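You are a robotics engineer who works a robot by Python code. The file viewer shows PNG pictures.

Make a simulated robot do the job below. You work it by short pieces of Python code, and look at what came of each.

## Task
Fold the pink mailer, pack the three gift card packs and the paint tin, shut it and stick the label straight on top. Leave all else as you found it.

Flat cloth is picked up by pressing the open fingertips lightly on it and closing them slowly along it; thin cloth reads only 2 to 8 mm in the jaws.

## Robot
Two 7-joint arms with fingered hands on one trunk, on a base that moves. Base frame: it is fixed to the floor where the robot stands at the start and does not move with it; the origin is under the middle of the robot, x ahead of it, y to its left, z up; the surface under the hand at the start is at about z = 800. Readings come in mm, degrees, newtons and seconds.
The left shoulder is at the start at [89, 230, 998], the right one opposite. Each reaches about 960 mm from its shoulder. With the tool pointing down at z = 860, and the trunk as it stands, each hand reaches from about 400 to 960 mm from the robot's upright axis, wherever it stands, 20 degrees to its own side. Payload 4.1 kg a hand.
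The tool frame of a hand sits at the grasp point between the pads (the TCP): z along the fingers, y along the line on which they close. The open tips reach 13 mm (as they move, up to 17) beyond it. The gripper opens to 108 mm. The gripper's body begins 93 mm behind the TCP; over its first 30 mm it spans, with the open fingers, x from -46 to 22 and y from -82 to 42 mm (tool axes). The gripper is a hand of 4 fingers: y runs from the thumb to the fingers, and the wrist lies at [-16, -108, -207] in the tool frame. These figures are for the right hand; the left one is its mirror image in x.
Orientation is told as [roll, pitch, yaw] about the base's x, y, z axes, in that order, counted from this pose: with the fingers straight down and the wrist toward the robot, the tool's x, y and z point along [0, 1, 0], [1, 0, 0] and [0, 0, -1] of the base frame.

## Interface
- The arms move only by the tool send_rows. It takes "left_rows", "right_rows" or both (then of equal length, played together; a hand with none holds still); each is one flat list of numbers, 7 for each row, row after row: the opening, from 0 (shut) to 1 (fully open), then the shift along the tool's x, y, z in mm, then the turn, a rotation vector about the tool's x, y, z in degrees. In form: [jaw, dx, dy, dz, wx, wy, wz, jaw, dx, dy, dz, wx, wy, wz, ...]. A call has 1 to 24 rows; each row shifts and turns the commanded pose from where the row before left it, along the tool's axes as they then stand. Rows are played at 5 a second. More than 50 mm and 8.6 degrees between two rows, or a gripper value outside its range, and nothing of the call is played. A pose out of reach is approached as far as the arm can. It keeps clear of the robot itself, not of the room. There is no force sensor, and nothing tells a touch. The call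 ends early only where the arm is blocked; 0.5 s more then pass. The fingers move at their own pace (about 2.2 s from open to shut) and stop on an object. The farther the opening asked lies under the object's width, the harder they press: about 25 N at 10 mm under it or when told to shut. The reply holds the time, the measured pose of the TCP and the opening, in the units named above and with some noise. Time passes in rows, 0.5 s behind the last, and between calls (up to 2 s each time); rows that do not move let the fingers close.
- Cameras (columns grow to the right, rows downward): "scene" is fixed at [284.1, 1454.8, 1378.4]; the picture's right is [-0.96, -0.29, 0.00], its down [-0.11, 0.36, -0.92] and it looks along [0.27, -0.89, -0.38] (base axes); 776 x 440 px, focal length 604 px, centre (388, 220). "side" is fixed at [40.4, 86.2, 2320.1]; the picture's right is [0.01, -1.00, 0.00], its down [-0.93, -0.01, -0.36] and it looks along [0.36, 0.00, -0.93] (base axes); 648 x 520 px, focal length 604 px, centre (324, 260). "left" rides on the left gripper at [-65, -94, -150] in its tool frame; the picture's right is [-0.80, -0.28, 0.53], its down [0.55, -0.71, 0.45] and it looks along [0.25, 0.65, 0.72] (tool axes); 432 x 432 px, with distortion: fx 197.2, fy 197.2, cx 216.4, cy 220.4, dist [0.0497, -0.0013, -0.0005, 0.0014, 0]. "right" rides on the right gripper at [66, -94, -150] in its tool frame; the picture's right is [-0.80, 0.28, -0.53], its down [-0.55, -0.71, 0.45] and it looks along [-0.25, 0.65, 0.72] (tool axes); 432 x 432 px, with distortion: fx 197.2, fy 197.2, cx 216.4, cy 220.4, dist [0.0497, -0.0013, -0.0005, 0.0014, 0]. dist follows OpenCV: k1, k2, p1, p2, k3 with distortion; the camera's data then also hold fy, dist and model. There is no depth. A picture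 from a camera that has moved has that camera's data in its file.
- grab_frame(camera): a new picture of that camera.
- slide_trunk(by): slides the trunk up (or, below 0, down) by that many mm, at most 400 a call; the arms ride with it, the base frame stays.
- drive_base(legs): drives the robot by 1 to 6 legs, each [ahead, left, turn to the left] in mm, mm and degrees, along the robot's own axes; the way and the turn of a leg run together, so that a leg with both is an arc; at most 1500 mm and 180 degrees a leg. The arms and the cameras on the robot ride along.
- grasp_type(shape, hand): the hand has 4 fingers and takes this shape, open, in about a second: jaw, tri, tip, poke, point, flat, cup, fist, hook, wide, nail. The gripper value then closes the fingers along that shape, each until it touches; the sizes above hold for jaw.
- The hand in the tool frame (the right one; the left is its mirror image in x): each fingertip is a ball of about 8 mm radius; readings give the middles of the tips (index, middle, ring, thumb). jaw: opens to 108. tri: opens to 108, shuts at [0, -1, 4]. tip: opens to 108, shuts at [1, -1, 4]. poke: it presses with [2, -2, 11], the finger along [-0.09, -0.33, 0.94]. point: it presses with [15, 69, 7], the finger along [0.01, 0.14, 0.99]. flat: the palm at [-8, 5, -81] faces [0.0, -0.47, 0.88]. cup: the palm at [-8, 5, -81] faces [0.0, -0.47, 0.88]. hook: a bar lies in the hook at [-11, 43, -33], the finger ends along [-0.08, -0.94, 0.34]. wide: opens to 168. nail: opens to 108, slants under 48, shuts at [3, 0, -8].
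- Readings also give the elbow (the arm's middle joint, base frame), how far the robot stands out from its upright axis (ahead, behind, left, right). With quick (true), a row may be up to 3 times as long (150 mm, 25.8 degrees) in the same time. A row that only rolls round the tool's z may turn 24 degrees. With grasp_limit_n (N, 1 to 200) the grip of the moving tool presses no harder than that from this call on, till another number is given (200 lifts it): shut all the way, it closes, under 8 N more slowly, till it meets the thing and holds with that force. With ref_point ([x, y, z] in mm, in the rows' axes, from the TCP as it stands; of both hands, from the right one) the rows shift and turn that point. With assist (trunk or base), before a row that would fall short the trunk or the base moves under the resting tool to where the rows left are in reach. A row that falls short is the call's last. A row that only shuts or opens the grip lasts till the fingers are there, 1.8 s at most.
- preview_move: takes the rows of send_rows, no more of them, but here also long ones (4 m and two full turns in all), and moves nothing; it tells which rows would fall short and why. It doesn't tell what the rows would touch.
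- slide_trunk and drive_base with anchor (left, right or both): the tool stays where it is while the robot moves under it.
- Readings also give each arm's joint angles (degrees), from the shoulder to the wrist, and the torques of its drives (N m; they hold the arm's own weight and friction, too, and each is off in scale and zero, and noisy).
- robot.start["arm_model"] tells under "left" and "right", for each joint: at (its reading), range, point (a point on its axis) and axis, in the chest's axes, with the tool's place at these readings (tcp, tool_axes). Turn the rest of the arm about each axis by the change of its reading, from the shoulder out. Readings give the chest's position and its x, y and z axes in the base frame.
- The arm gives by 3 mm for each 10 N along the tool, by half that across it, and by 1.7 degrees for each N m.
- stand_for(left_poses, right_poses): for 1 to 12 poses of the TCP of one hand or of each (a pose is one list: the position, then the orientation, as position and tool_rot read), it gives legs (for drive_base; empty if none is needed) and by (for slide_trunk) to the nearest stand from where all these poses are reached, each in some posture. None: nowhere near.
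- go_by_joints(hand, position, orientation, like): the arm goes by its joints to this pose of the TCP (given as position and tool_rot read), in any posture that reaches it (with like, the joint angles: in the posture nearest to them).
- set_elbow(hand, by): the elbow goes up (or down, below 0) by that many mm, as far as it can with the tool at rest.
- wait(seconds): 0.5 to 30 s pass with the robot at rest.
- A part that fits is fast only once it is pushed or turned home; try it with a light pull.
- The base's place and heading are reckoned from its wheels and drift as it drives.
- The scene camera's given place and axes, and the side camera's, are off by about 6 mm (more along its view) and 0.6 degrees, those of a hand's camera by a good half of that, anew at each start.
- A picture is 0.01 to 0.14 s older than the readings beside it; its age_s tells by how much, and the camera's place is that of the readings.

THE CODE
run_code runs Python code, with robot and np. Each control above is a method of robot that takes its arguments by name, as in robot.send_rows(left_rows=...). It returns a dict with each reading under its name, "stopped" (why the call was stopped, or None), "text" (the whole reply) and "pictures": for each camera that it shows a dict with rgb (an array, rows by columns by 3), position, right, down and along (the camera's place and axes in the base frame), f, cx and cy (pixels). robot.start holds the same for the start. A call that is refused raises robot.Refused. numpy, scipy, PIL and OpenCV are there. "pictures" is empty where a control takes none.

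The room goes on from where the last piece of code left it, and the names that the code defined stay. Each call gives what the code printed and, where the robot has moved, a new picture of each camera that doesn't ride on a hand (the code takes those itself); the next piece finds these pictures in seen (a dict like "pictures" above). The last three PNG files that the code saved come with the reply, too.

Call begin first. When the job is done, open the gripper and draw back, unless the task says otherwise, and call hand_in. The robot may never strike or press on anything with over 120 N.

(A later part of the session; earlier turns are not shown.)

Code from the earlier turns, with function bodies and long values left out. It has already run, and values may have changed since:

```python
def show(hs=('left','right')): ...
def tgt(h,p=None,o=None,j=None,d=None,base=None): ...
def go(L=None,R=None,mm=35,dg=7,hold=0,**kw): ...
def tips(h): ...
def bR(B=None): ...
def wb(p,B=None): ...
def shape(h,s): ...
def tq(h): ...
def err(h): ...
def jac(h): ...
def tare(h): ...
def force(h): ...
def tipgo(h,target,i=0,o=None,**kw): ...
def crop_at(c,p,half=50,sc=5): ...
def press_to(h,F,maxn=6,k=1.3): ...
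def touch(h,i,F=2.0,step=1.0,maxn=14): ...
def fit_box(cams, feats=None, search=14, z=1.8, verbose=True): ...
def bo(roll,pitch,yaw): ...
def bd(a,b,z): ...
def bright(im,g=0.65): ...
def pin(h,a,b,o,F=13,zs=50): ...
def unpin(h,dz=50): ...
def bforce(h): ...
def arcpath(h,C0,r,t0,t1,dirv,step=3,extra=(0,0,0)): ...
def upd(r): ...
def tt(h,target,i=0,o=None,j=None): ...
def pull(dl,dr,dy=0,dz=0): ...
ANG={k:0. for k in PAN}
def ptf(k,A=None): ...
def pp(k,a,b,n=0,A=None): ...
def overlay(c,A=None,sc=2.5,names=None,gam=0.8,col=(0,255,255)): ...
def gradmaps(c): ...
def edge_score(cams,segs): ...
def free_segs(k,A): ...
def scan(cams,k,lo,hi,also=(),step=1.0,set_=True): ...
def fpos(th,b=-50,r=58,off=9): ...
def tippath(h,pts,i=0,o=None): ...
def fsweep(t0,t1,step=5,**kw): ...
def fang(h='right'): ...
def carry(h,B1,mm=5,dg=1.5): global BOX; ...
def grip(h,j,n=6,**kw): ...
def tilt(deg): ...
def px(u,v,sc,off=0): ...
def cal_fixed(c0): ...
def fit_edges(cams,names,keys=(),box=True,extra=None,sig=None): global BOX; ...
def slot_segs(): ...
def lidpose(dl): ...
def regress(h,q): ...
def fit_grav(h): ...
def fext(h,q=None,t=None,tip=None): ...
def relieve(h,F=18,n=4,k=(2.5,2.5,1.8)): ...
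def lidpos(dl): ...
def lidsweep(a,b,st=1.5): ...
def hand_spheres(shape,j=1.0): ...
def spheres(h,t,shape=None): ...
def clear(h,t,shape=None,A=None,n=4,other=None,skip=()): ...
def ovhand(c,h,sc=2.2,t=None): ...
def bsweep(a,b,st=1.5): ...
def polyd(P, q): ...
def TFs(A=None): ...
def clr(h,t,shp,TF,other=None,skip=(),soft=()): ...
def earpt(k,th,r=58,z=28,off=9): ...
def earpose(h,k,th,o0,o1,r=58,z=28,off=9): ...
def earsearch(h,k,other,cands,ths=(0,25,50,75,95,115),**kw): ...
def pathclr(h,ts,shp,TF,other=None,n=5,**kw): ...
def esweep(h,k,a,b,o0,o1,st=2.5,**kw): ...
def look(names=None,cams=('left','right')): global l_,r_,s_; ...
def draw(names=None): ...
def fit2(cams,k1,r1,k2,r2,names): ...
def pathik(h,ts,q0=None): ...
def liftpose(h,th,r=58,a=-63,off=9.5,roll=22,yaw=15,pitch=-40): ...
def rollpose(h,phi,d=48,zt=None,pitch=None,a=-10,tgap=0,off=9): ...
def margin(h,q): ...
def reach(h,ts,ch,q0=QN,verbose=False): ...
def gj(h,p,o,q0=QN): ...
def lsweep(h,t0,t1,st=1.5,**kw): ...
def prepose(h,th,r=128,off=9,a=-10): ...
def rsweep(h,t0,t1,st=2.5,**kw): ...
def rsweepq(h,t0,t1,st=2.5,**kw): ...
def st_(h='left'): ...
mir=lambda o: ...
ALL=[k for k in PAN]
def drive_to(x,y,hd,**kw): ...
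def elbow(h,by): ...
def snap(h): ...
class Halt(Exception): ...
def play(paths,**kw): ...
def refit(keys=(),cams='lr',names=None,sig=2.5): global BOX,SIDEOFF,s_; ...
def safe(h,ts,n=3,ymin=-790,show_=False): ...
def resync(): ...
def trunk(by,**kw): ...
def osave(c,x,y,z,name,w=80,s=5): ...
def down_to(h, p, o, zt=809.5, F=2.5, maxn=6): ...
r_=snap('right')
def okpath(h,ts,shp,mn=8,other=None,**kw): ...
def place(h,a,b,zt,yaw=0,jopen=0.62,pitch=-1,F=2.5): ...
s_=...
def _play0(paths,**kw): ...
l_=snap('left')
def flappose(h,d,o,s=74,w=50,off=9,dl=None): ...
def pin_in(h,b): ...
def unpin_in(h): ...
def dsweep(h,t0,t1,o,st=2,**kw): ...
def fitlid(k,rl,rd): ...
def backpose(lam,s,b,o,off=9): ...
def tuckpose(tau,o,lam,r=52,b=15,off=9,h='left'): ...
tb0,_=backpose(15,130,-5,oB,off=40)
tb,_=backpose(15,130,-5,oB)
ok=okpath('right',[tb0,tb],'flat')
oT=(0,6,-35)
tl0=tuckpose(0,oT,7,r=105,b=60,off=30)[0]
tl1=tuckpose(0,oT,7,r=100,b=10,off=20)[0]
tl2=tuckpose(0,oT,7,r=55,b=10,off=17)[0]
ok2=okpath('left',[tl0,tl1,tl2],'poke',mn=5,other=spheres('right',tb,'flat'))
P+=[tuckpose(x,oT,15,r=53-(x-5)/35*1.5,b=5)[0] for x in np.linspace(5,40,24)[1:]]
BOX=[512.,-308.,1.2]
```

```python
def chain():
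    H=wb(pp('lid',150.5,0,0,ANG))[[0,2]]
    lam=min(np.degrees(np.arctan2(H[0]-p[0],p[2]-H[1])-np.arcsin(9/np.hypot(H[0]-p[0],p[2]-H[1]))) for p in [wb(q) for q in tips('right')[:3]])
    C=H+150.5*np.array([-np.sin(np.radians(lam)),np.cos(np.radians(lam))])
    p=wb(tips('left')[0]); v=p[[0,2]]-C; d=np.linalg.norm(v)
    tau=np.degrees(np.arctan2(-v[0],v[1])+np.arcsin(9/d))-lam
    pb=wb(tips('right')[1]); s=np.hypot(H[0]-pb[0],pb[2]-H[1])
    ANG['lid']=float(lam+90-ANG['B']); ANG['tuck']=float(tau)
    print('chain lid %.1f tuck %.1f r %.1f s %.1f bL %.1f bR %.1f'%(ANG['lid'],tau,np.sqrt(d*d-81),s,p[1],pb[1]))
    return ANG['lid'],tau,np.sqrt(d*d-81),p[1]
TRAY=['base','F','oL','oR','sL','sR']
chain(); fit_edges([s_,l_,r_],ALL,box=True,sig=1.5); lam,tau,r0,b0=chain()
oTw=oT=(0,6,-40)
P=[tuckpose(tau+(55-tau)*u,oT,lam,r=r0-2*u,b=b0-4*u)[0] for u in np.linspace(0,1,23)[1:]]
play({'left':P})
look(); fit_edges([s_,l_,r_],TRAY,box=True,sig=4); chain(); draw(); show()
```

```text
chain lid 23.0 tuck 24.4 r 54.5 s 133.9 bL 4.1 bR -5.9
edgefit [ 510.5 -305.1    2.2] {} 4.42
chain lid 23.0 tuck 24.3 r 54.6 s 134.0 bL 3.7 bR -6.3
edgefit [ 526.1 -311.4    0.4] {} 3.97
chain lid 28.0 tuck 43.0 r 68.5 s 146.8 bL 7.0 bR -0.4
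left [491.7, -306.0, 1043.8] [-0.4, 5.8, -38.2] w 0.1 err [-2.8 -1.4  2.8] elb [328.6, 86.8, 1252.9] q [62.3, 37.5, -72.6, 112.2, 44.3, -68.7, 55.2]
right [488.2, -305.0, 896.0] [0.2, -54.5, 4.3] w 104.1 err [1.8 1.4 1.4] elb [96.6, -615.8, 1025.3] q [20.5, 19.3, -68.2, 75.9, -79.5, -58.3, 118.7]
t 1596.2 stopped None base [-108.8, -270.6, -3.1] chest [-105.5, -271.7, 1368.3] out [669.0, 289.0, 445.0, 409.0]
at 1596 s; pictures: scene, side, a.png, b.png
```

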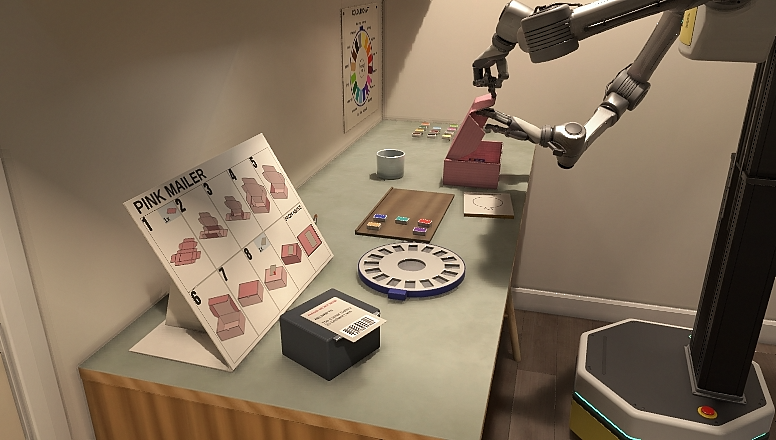

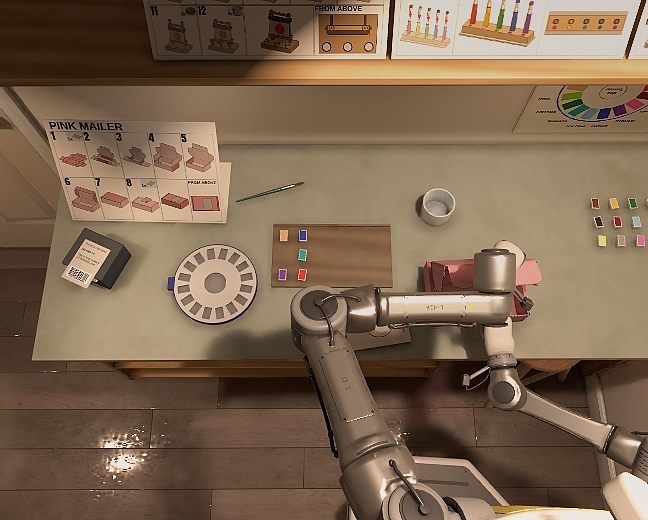

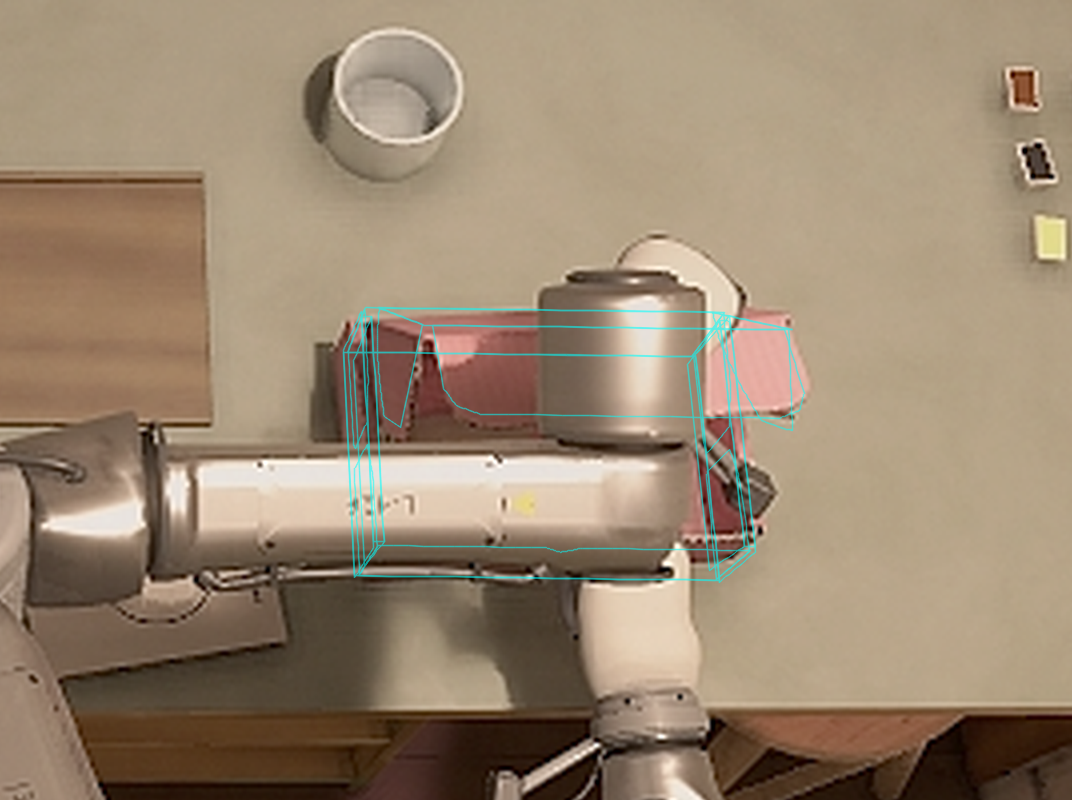

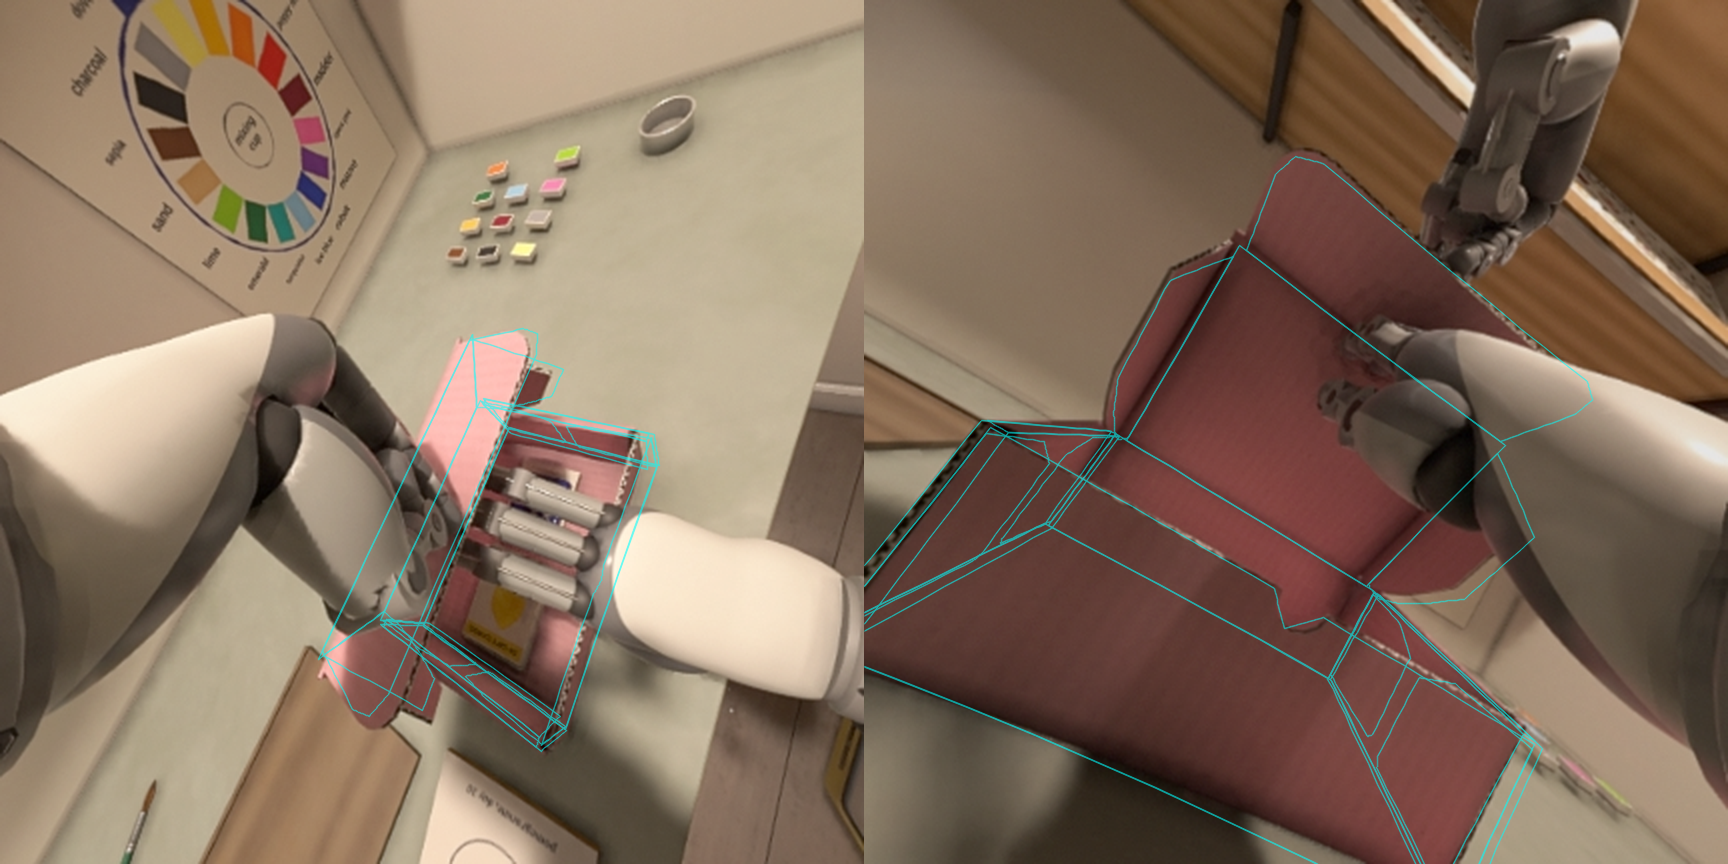

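```python
res=[]
for B0 in ([529,-305,3],[532,-303,3.5],[527,-304,2]):
    BOX=list(map(float,B0)); fit_edges([s_,l_,r_],TRAY,box=True,sig=2); res.append(list(BOX))
BOX=res[0]; chain()
fit_edges([s_,l_,r_],ALL,keys=('lid','tuck'),box=True,sig=1.5); draw()
from PIL import Image
sc=snap('scene'); im=Image.fromarray(sc['rgb'][60:210,420:560]).resize((980,1050),Image.BICUBIC); im.save('c.png')
```

```text
edgefit [ 530.2 -308.3    3.6] {} 4.86
edgefit [ 529.9 -308.3    3.8] {} 4.86
edgefit [ 530.1 -308.3    3.6] {} 4.86
chain lid 29.5 tuck 40.3 r 69.6 s 148.9 bL 6.5 bR -3.8
edgefit [ 528.9 -308.1    4.3] {'lid': 28.9, 'tuck': 42.2} 4.24
at 1596 s; pictures: a.png, b.png, c.png
```

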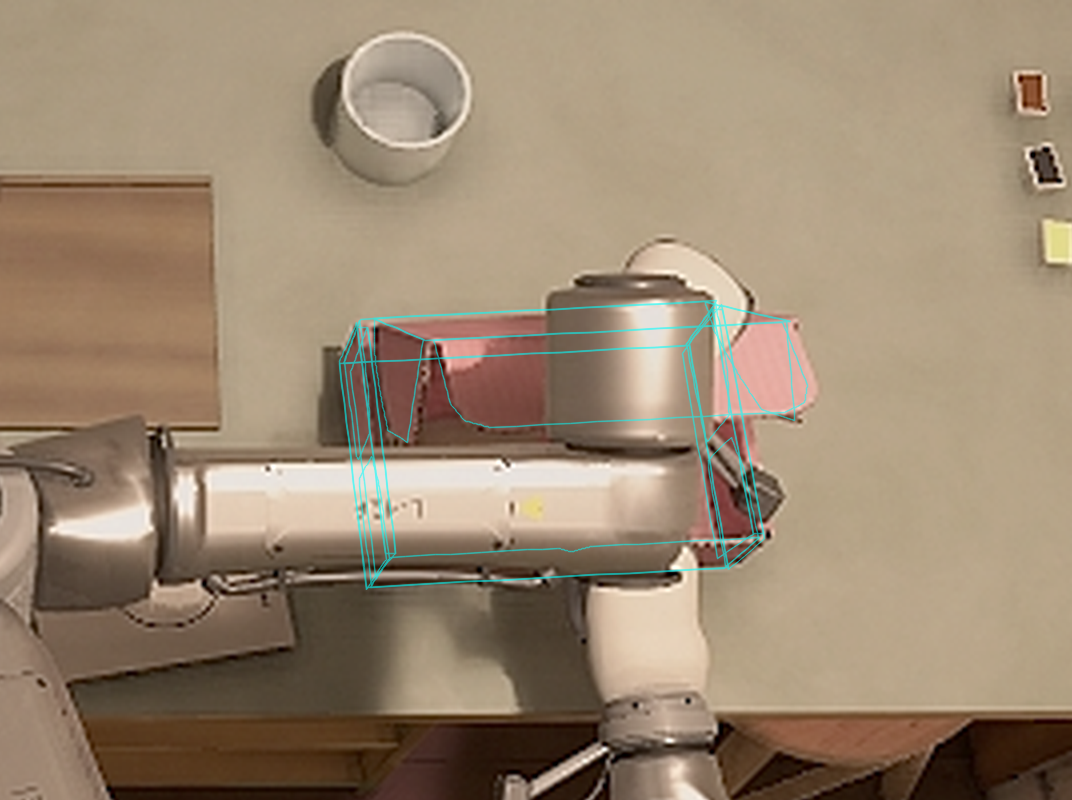

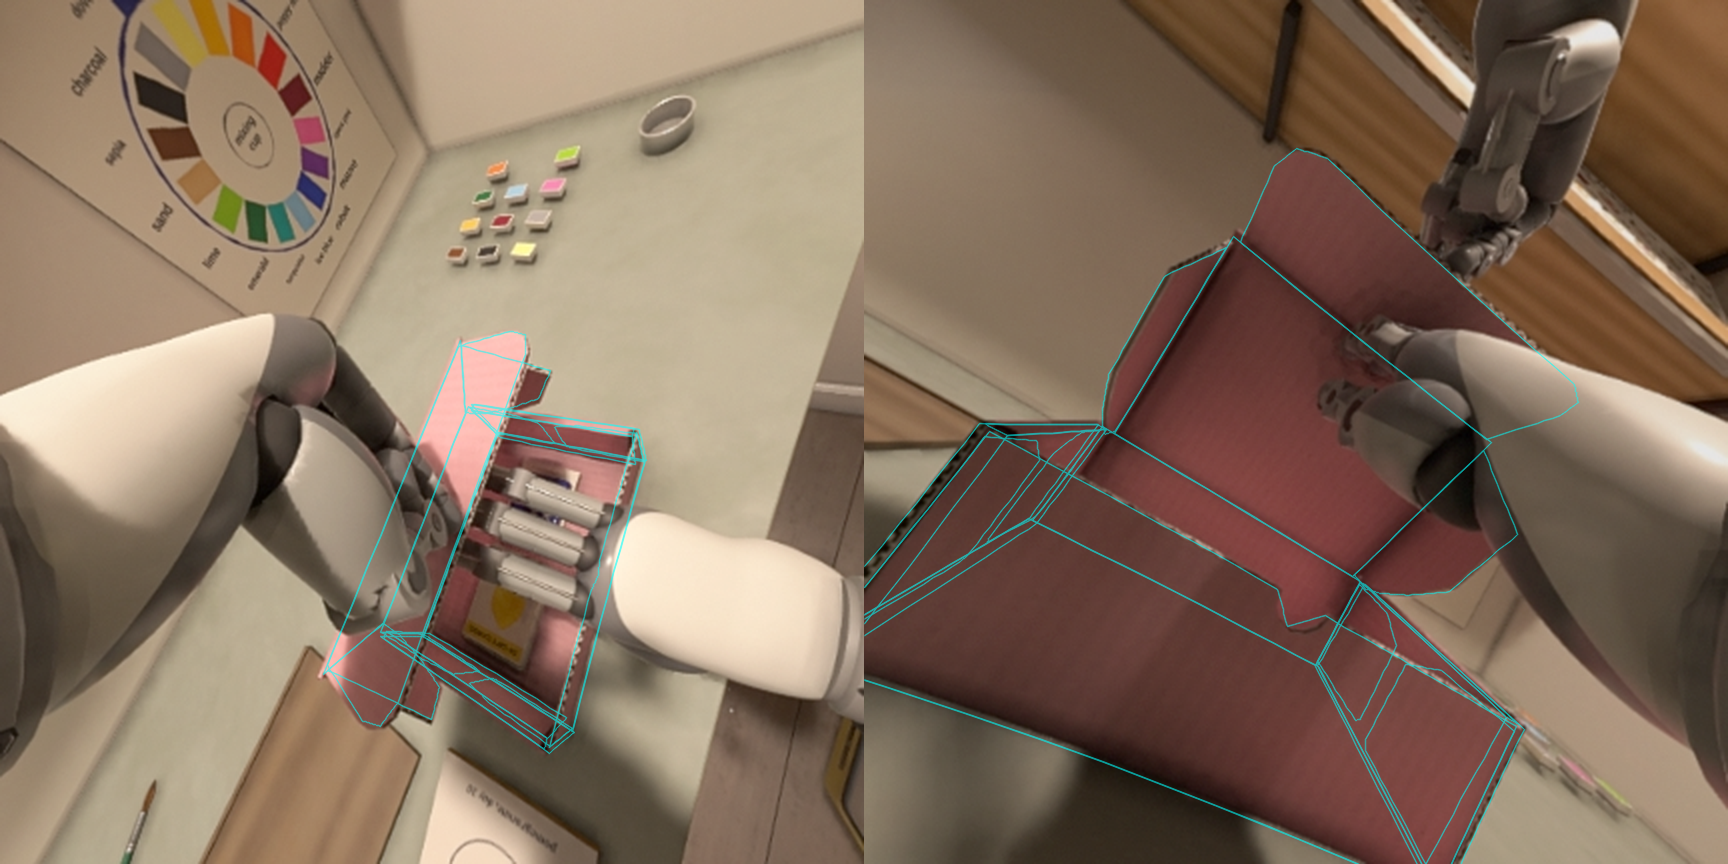

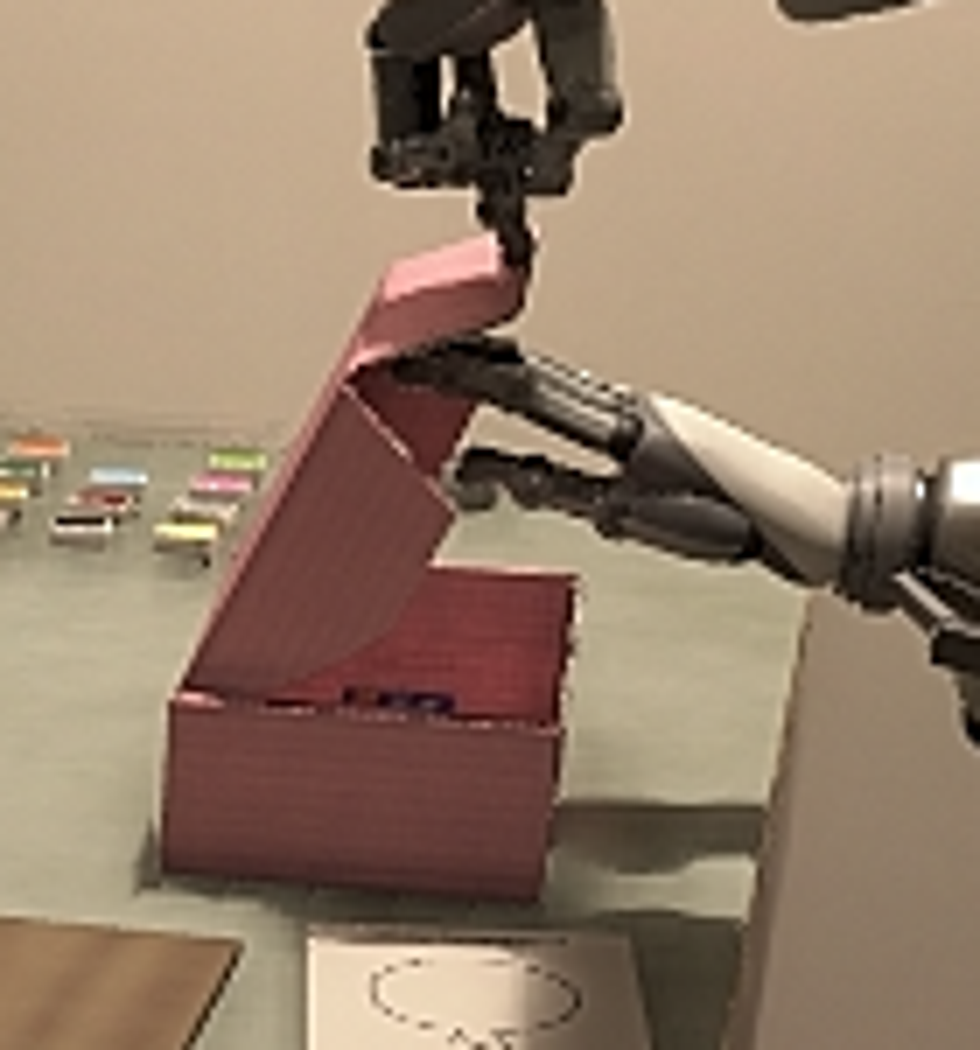

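```python
BOX=[529.6,-308.2,3.8]; ANG['lid']=29.2; ANG['tuck']=41.5
oT=(0,6,-42)
P=[tuckpose(42-24*u,oT,29.2,r=68-8*u,b=6)[0] for u in np.linspace(0,1,11)[1:]]
P+=[tuckpose(18-6*u,oT,29.2-15*u,r=60-4*u,b=6-6*u)[0] for u in np.linspace(0,1,13)[1:]]
play({'left':P})
ANG['lid']=14;ANG['tuck']=12
look(); fit_edges([s_,l_,r_],TRAY,box=True,sig=2); scan([s_,l_,r_],'lid',2,25); scan([s_,l_,r_],'tuck',0,35); draw(); show()
```

```text
edgefit [ 529.8 -308.     4.1] {} 5.71
lid [(6.0, 6.38), (19.0, 3.63)]
tuck [(19.0, 5.43), (30.0, 3.38), (1.0, 1.03)]
left [569.2, -304.8, 1077.2] [-0.2, 6.3, -38.3] w 0.1 err [-1.4 -0.6 -2.8] elb [349.4, 64.8, 1290.5] q [69.0, 35.7, -70.3, 98.8, 55.1, -65.2, 44.8]
right [488.6, -305.0, 895.9] [0.1, -54.2, 4.5] w 104.1 err [2.2 1.4 1.3] elb [95.8, -613.1, 1026.4] q [20.4, 19.4, -68.1, 76.4, -79.0, -58.1, 118.0]
t 1601.2 stopped None base [-108.8, -270.6, -3.1] chest [-104.4, -271.3, 1367.5] out [747.0, 289.0, 424.0, 410.0]
at 1601 s; pictures: scene, side, a.png, b.png
```

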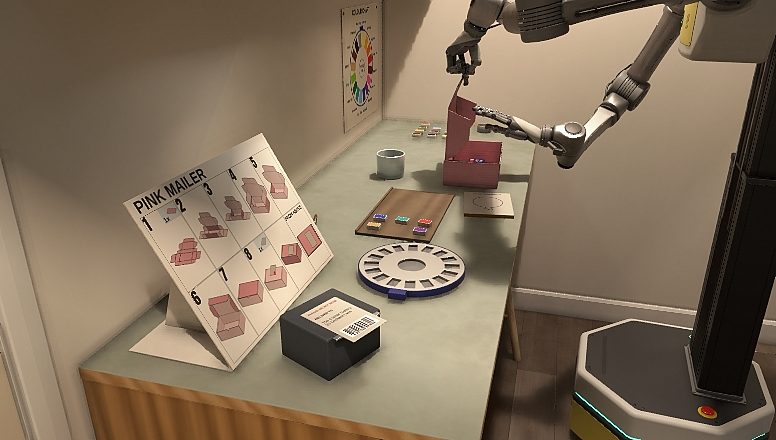

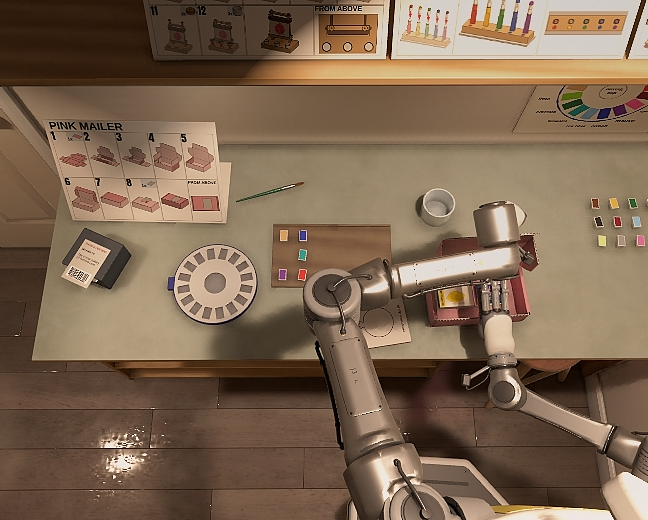

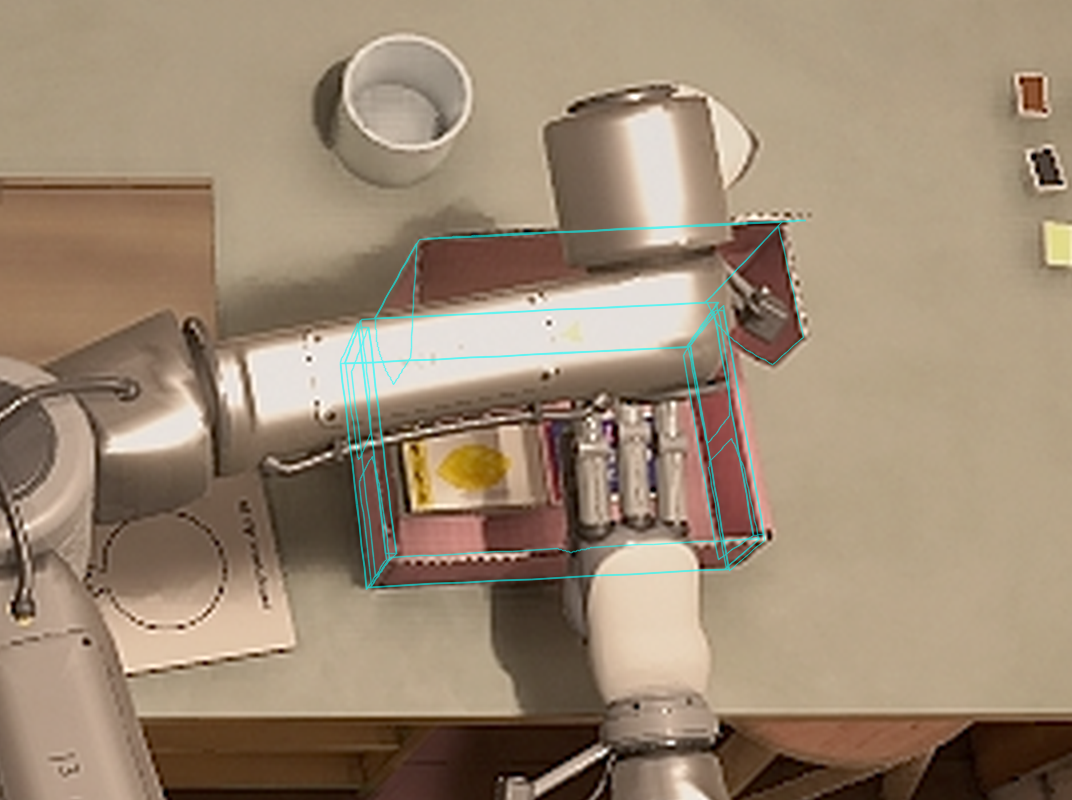

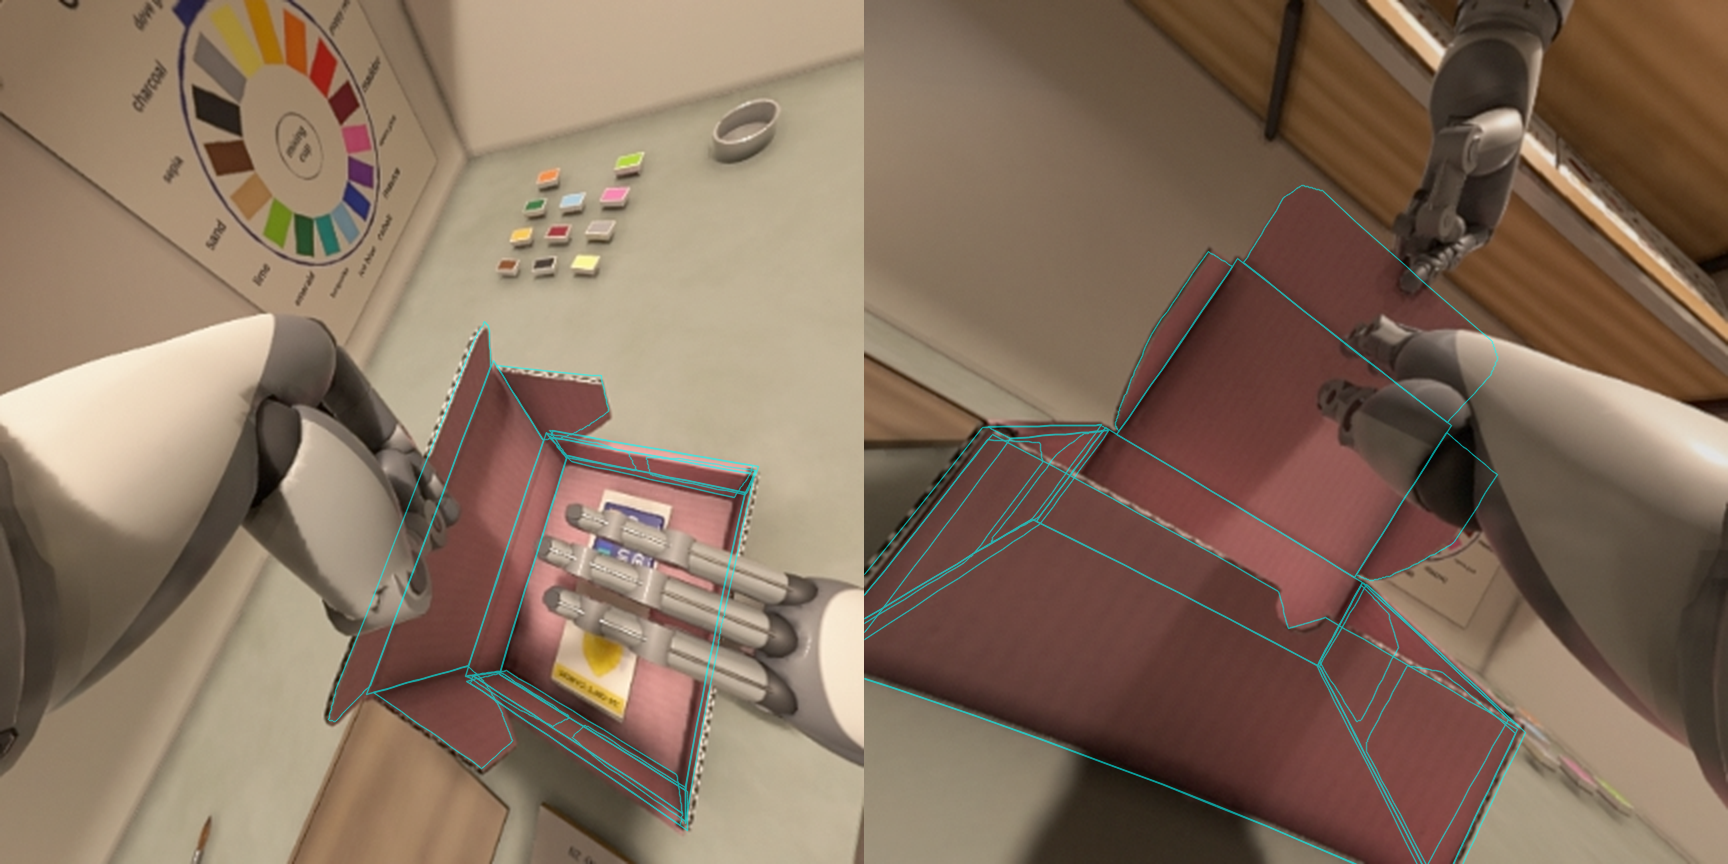

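```python
FT=np.array([-11.6,114.4,-20.6])
oB=(0,-67,2); oT=(0,6,-42)
tb,A=backpose(22,147,-3,oB)
for tau in (60,80,90,95,100):
    t,A=backpose(22,149.5-9*np.tan(np.radians(tau/2)),-3,oB); A['tuck']=tau
    print(tau,clr('right',t,'flat',TFs(A),skip=[('lid','mT'),('tuck','mT')]))
up=tgt('left',d=[-8,0,45]); tl1=tuckpose(19,oT,6,r=105,b=-3,off=20)[0]; tl2=tuckpose(19,oT,6,r=52,b=-3,off=16)[0]
ok=okpath('right',[tb],'flat'); print(ok)
ok2=okpath('left',[up,tl1,tl2],'poke',mn=0); print(ok2)
if ok and ok2:
    go(L=up,mm=15); go(L=tl1,mm=20); go(L=tl2,mm=12); go(R=tb,mm=10,dg=3); go(L=tl2,R=tb); go(L=tl2,R=tb)
look(); show()
```

```text
60 (np.float64(8.842349530722881), 'lid', 'rT')
80 (np.float64(7.9746241220841885), 'tuck', 'iT')
90 (np.float64(5.152868630056302), 'tuck', 'mPIP')
95 (np.float64(0.9727923077572882), 'tuck', 'mPIP')
100 (np.float64(-3.229147698643348), 'tuck', 'mPIP')
[(23, 'F', 'cmc')]
right margin (34, [27, 16, -72, 59, -92, -65, 138]) elbow y -607 q6 [-59, -62, -65]
True
[(3, 'tuck', 'iT'), (29, 'tuck', 'iT'), (7, 'tuck', 'iT')]
left margin (42, [72, 37, -68, 102, 59, -69, 46]) elbow y 0 q6 [-66, -67, -68, -68, -68, -67, -66, -64, -63]
True
left [603.3, -304.5, 1082.7] [0.1, 6.1, -38.3] w 0.1 err [ 1.9 -0.   0.8] elb [356.6, 51.0, 1297.5] q [70.8, 33.9, -69.7, 91.8, 58.0, -63.5, 39.8]
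right [529.0, -299.0, 896.0] [0.2, -66.6, 5.8] w 104.1 err [ 1.1  1.4 -0.7] elb [137.7, -585.2, 1042.0] q [27.2, 16.0, -71.3, 59.3, -91.5, -64.5, 137.3]
t 1607.6 stopped None base [-108.8, -270.6, -3.1] chest [-103.7, -271.4, 1369.0] out [780.0, 289.0, 413.0, 380.0]
at 1608 s; pictures: scene, side, a.png, b.png
```

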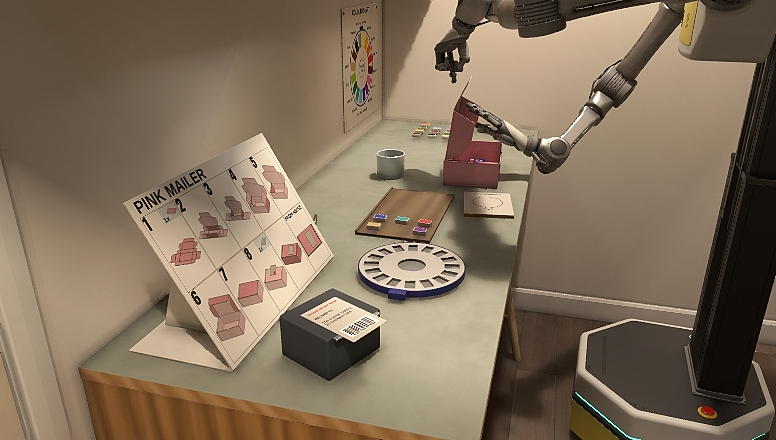

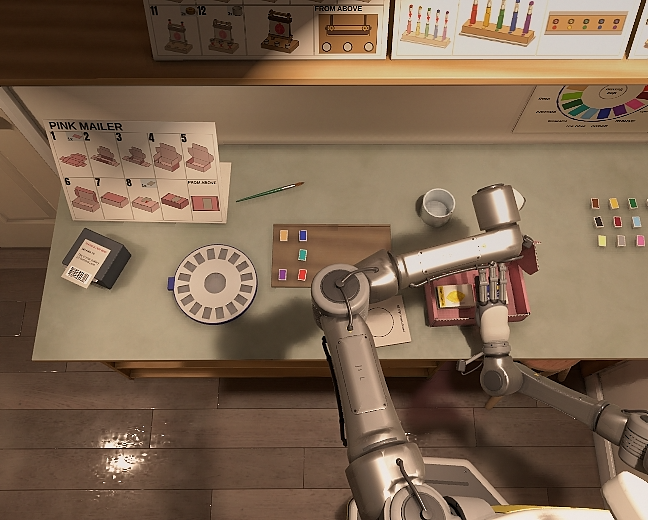

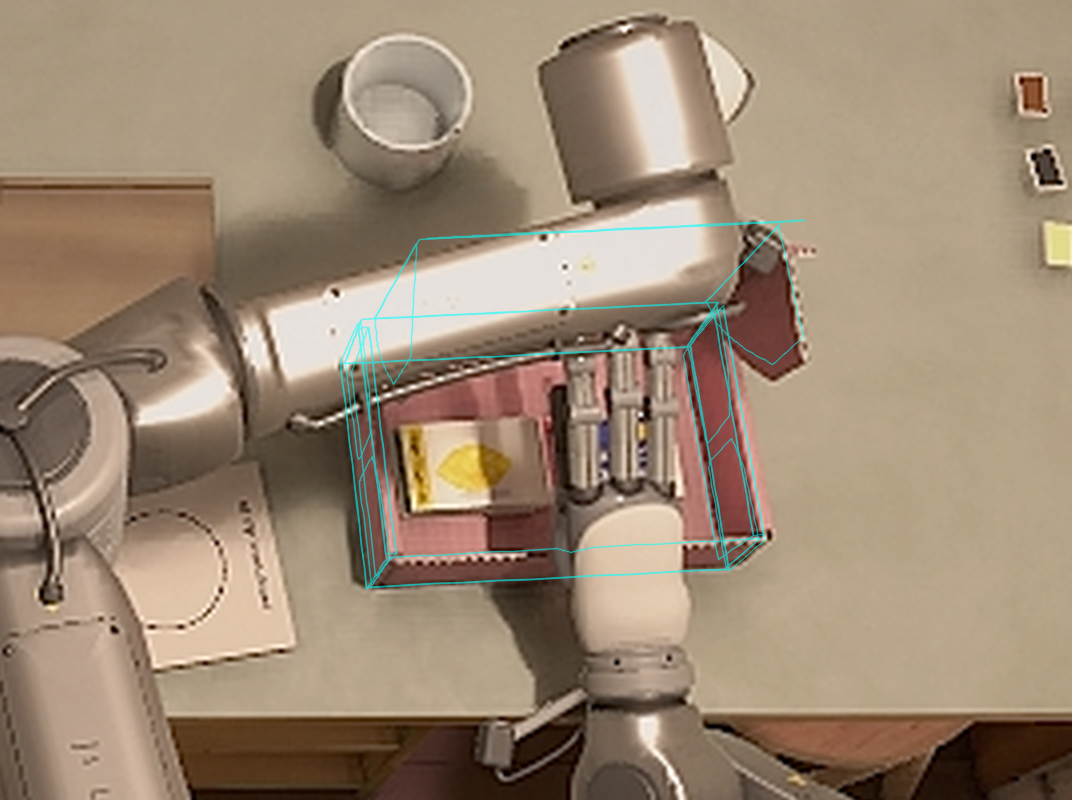

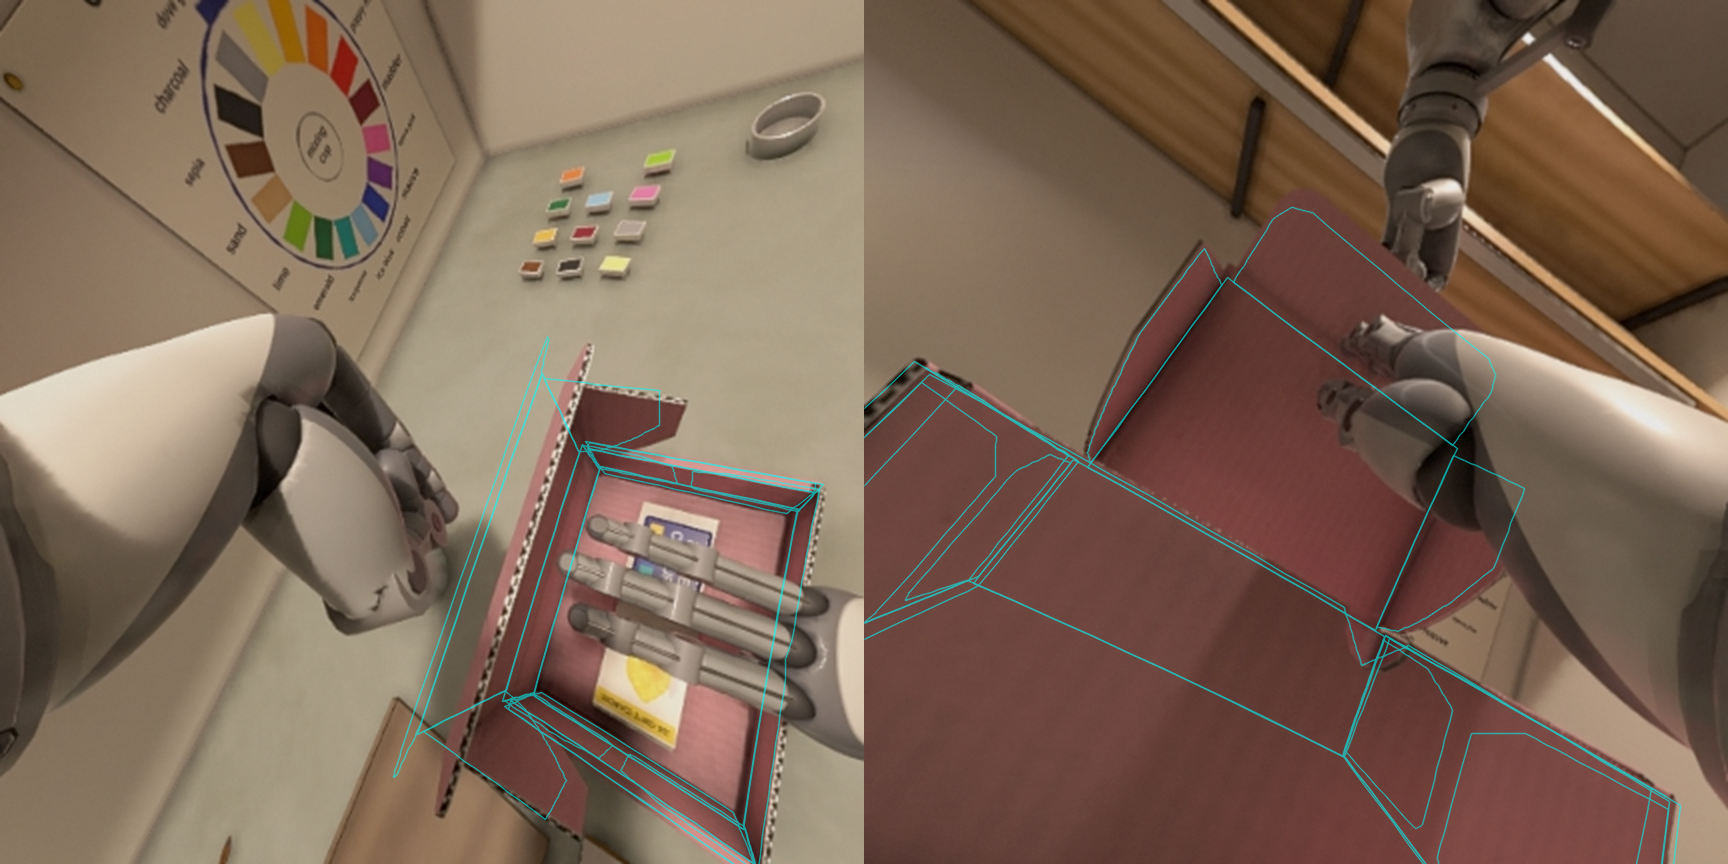

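```python
scan([s_,l_,r_],'lid',4,20); scan([s_,l_,r_],'tuck',8,30); l0,t0=ANG['lid'],ANG['tuck']
go(L=tuckpose(t0,oT,l0,r=50,b=-3,off=12)[0],mm=6)
PL=[tuckpose(t0+(25-t0)*u,oT,l0+(22-l0)*u,r=50,b=-3)[0] for u in np.linspace(0,1,11)]
PR=[tb]*len(PL)
for x in np.linspace(25,60,19)[1:]:
    PL.append(tuckpose(x,oT,22,r=50,b=-3)[0]); PR.append(backpose(22,149.5-9*np.tan(np.radians(x/2)),-3,oB)[0])
play({'left':PL,'right':PR})
look(); fit_edges([s_,l_,r_],TRAY,box=True,sig=4); chain(); draw(); show()
```

```text
lid [(16.0, 4.29), (12.0, 4.19)]
tuck [(20.0, 3.11), (8.0, 2.07)]
edgefit [ 536.2 -305.8    5.3] {} 3.68
chain lid 25.2 tuck 52.0 r 45.8 s 147.7 bL -5.4 bR -4.4
left [519.2, -310.0, 1038.1] [0.2, 5.9, -37.5] w 0.1 err [1.4 0.5 0. ] elb [337.3, 76.2, 1260.0] q [63.4, 35.8, -72.7, 106.7, 45.6, -66.9, 52.7]
right [527.6, -301.3, 895.3] [-0.9, -67.1, 7.1] w 104.1 err [-1.2 -1.   1.1] elb [137.5, -584.2, 1042.1] q [27.4, 15.8, -71.7, 58.3, -92.3, -65.0, 138.1]
t 1616.1 stopped None base [-108.8, -270.6, -3.1] chest [-105.4, -273.0, 1369.5] out [696.0, 289.0, 432.0, 378.0]
at 1616 s; pictures: scene, side, a.png, b.png
```

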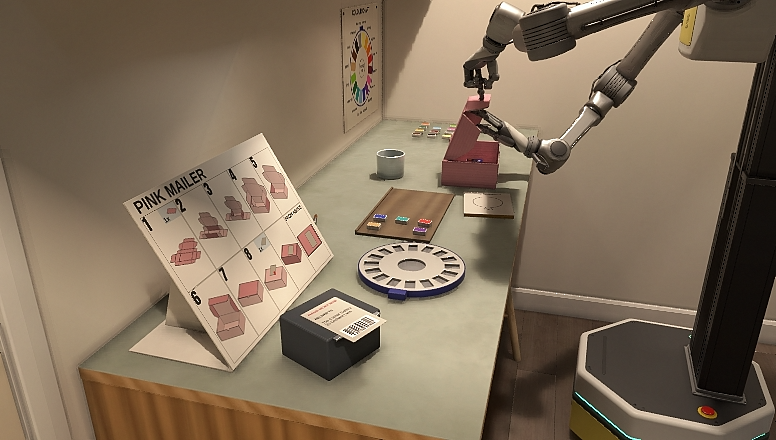

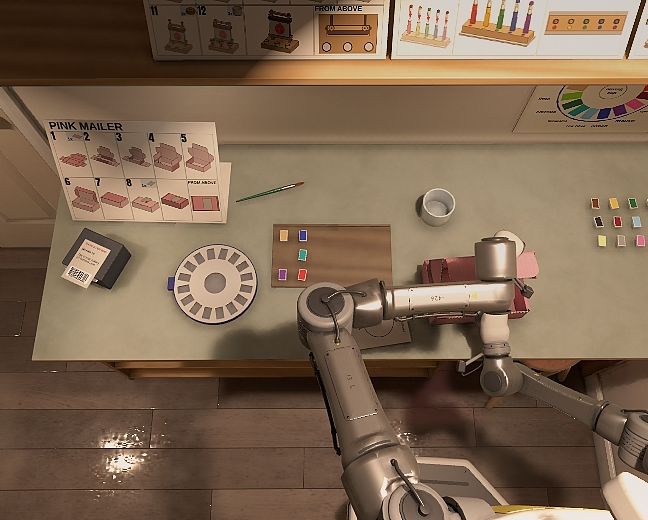

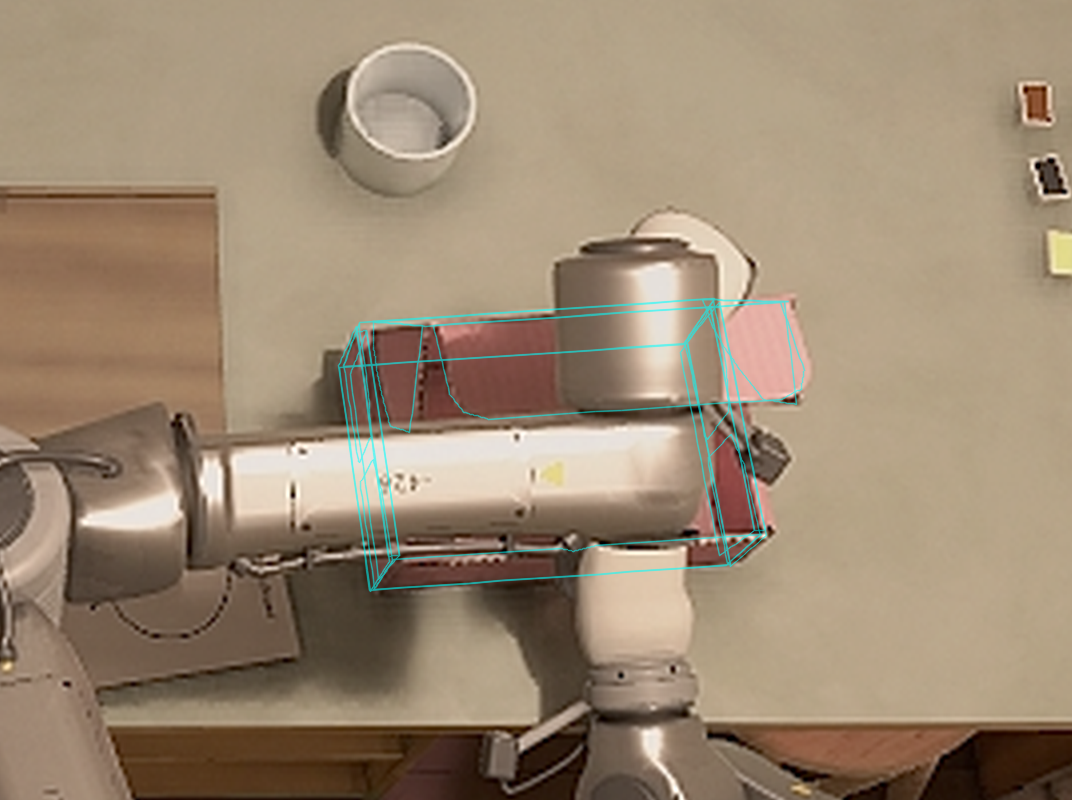

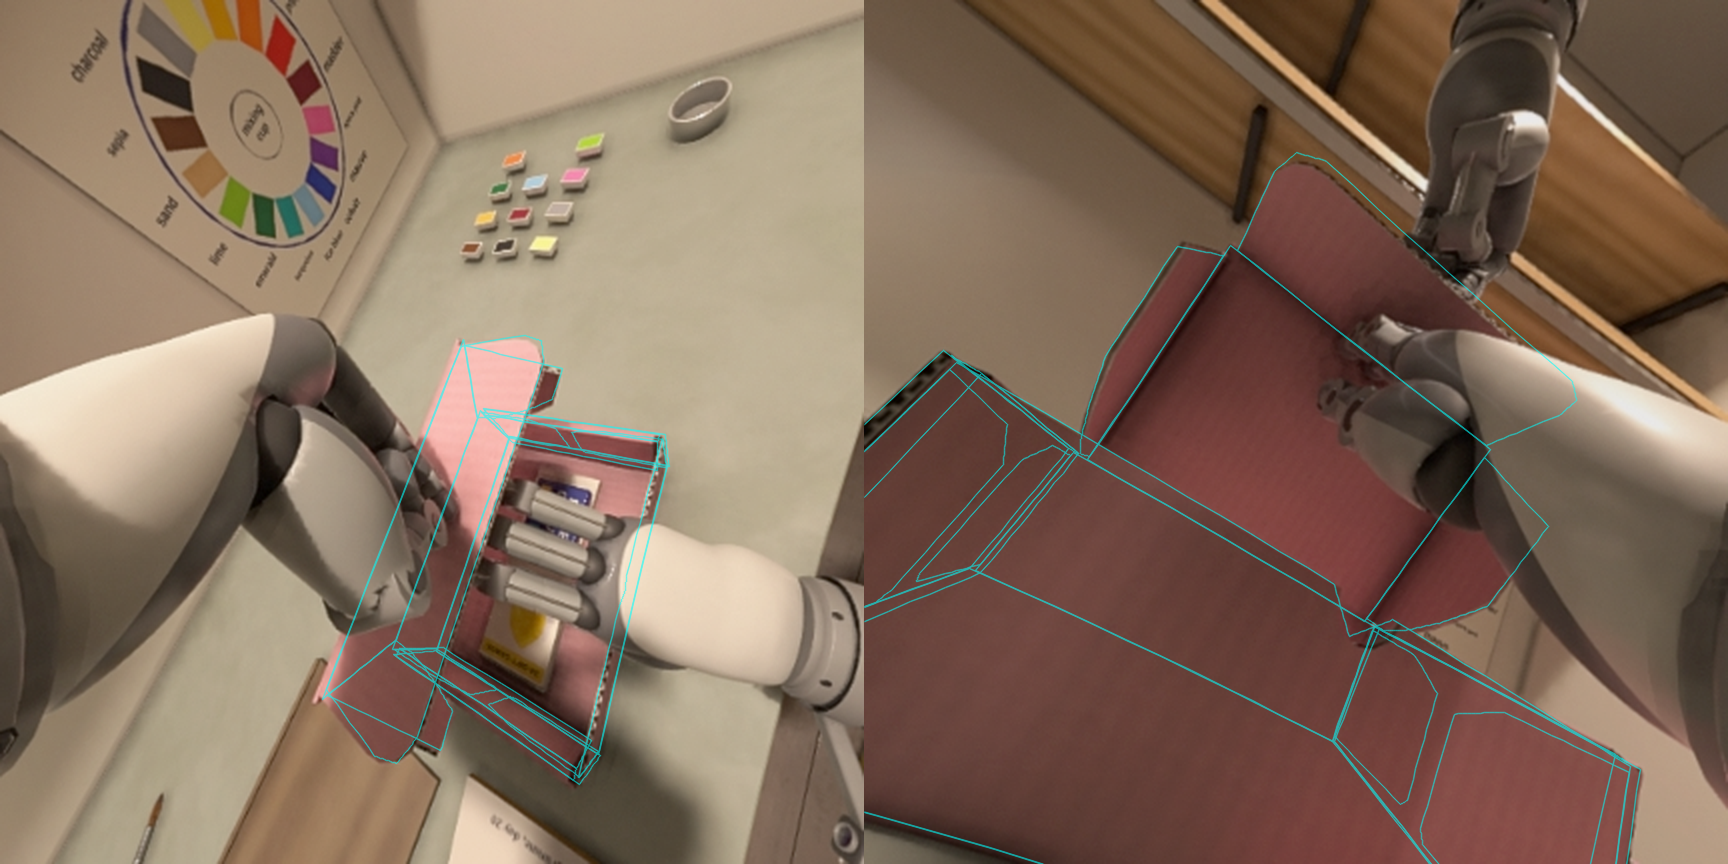

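```python
scan([s_,l_,r_],'tuck',45,68,set_=False)
lam=25.0; PL=[];PR=[]
for x in np.linspace(55,86,19)[1:]:
    u=(x-55)/31
    PL.append(tuckpose(x,oT,lam,r=47+5*u,b=-5)[0]); PR.append(backpose(lam,148.5-9*np.tan(np.radians(x/2))+2*(1-u),-4.5,(0,-67-2*u,0.5))[0])
play({'left':PL,'right':PR})
look(); fit_edges([s_,l_,r_],TRAY,box=True,sig=4); chain(); scan([s_,l_,r_],'tuck',65,100,set_=False); draw(); show()
sc=snap('scene'); Image.fromarray(sc['rgb'][60:210,420:560]).resize((980,1050),Image.BICUBIC).save('c.png')
```

```text
tuck [(51.0, 5.68), (60.0, 4.4), (67.0, 3.7)]
edgefit [ 539.6 -304.3    5.1] {} 3.27
chain lid 26.4 tuck 81.9 r 55.2 s 141.5 bL -4.6 bR -3.9
tuck [(74.0, 4.44), (94.0, 2.32), (100.0, 2.19)]
left [507.7, -310.8, 1009.5] [-0.4, 6.1, -37.2] w 0.1 err [-4.5  0.9  0.1] elb [329.5, 78.7, 1237.2] q [60.6, 34.7, -73.8, 106.1, 42.5, -65.9, 53.7]
right [534.2, -298.6, 885.3] [0.4, -68.9, 5.6] w 104.1 err [ 0.2  0.5 -1. ] elb [143.8, -568.3, 1040.7] q [28.4, 13.5, -72.2, 52.3, -94.2, -67.2, 142.7]
t 1620.2 stopped None base [-108.8, -270.6, -3.1] chest [-105.9, -271.9, 1367.9] out [685.0, 289.0, 431.0, 361.0]
at 1620 s; pictures: scene, side, a.png, b.png, c.png
```

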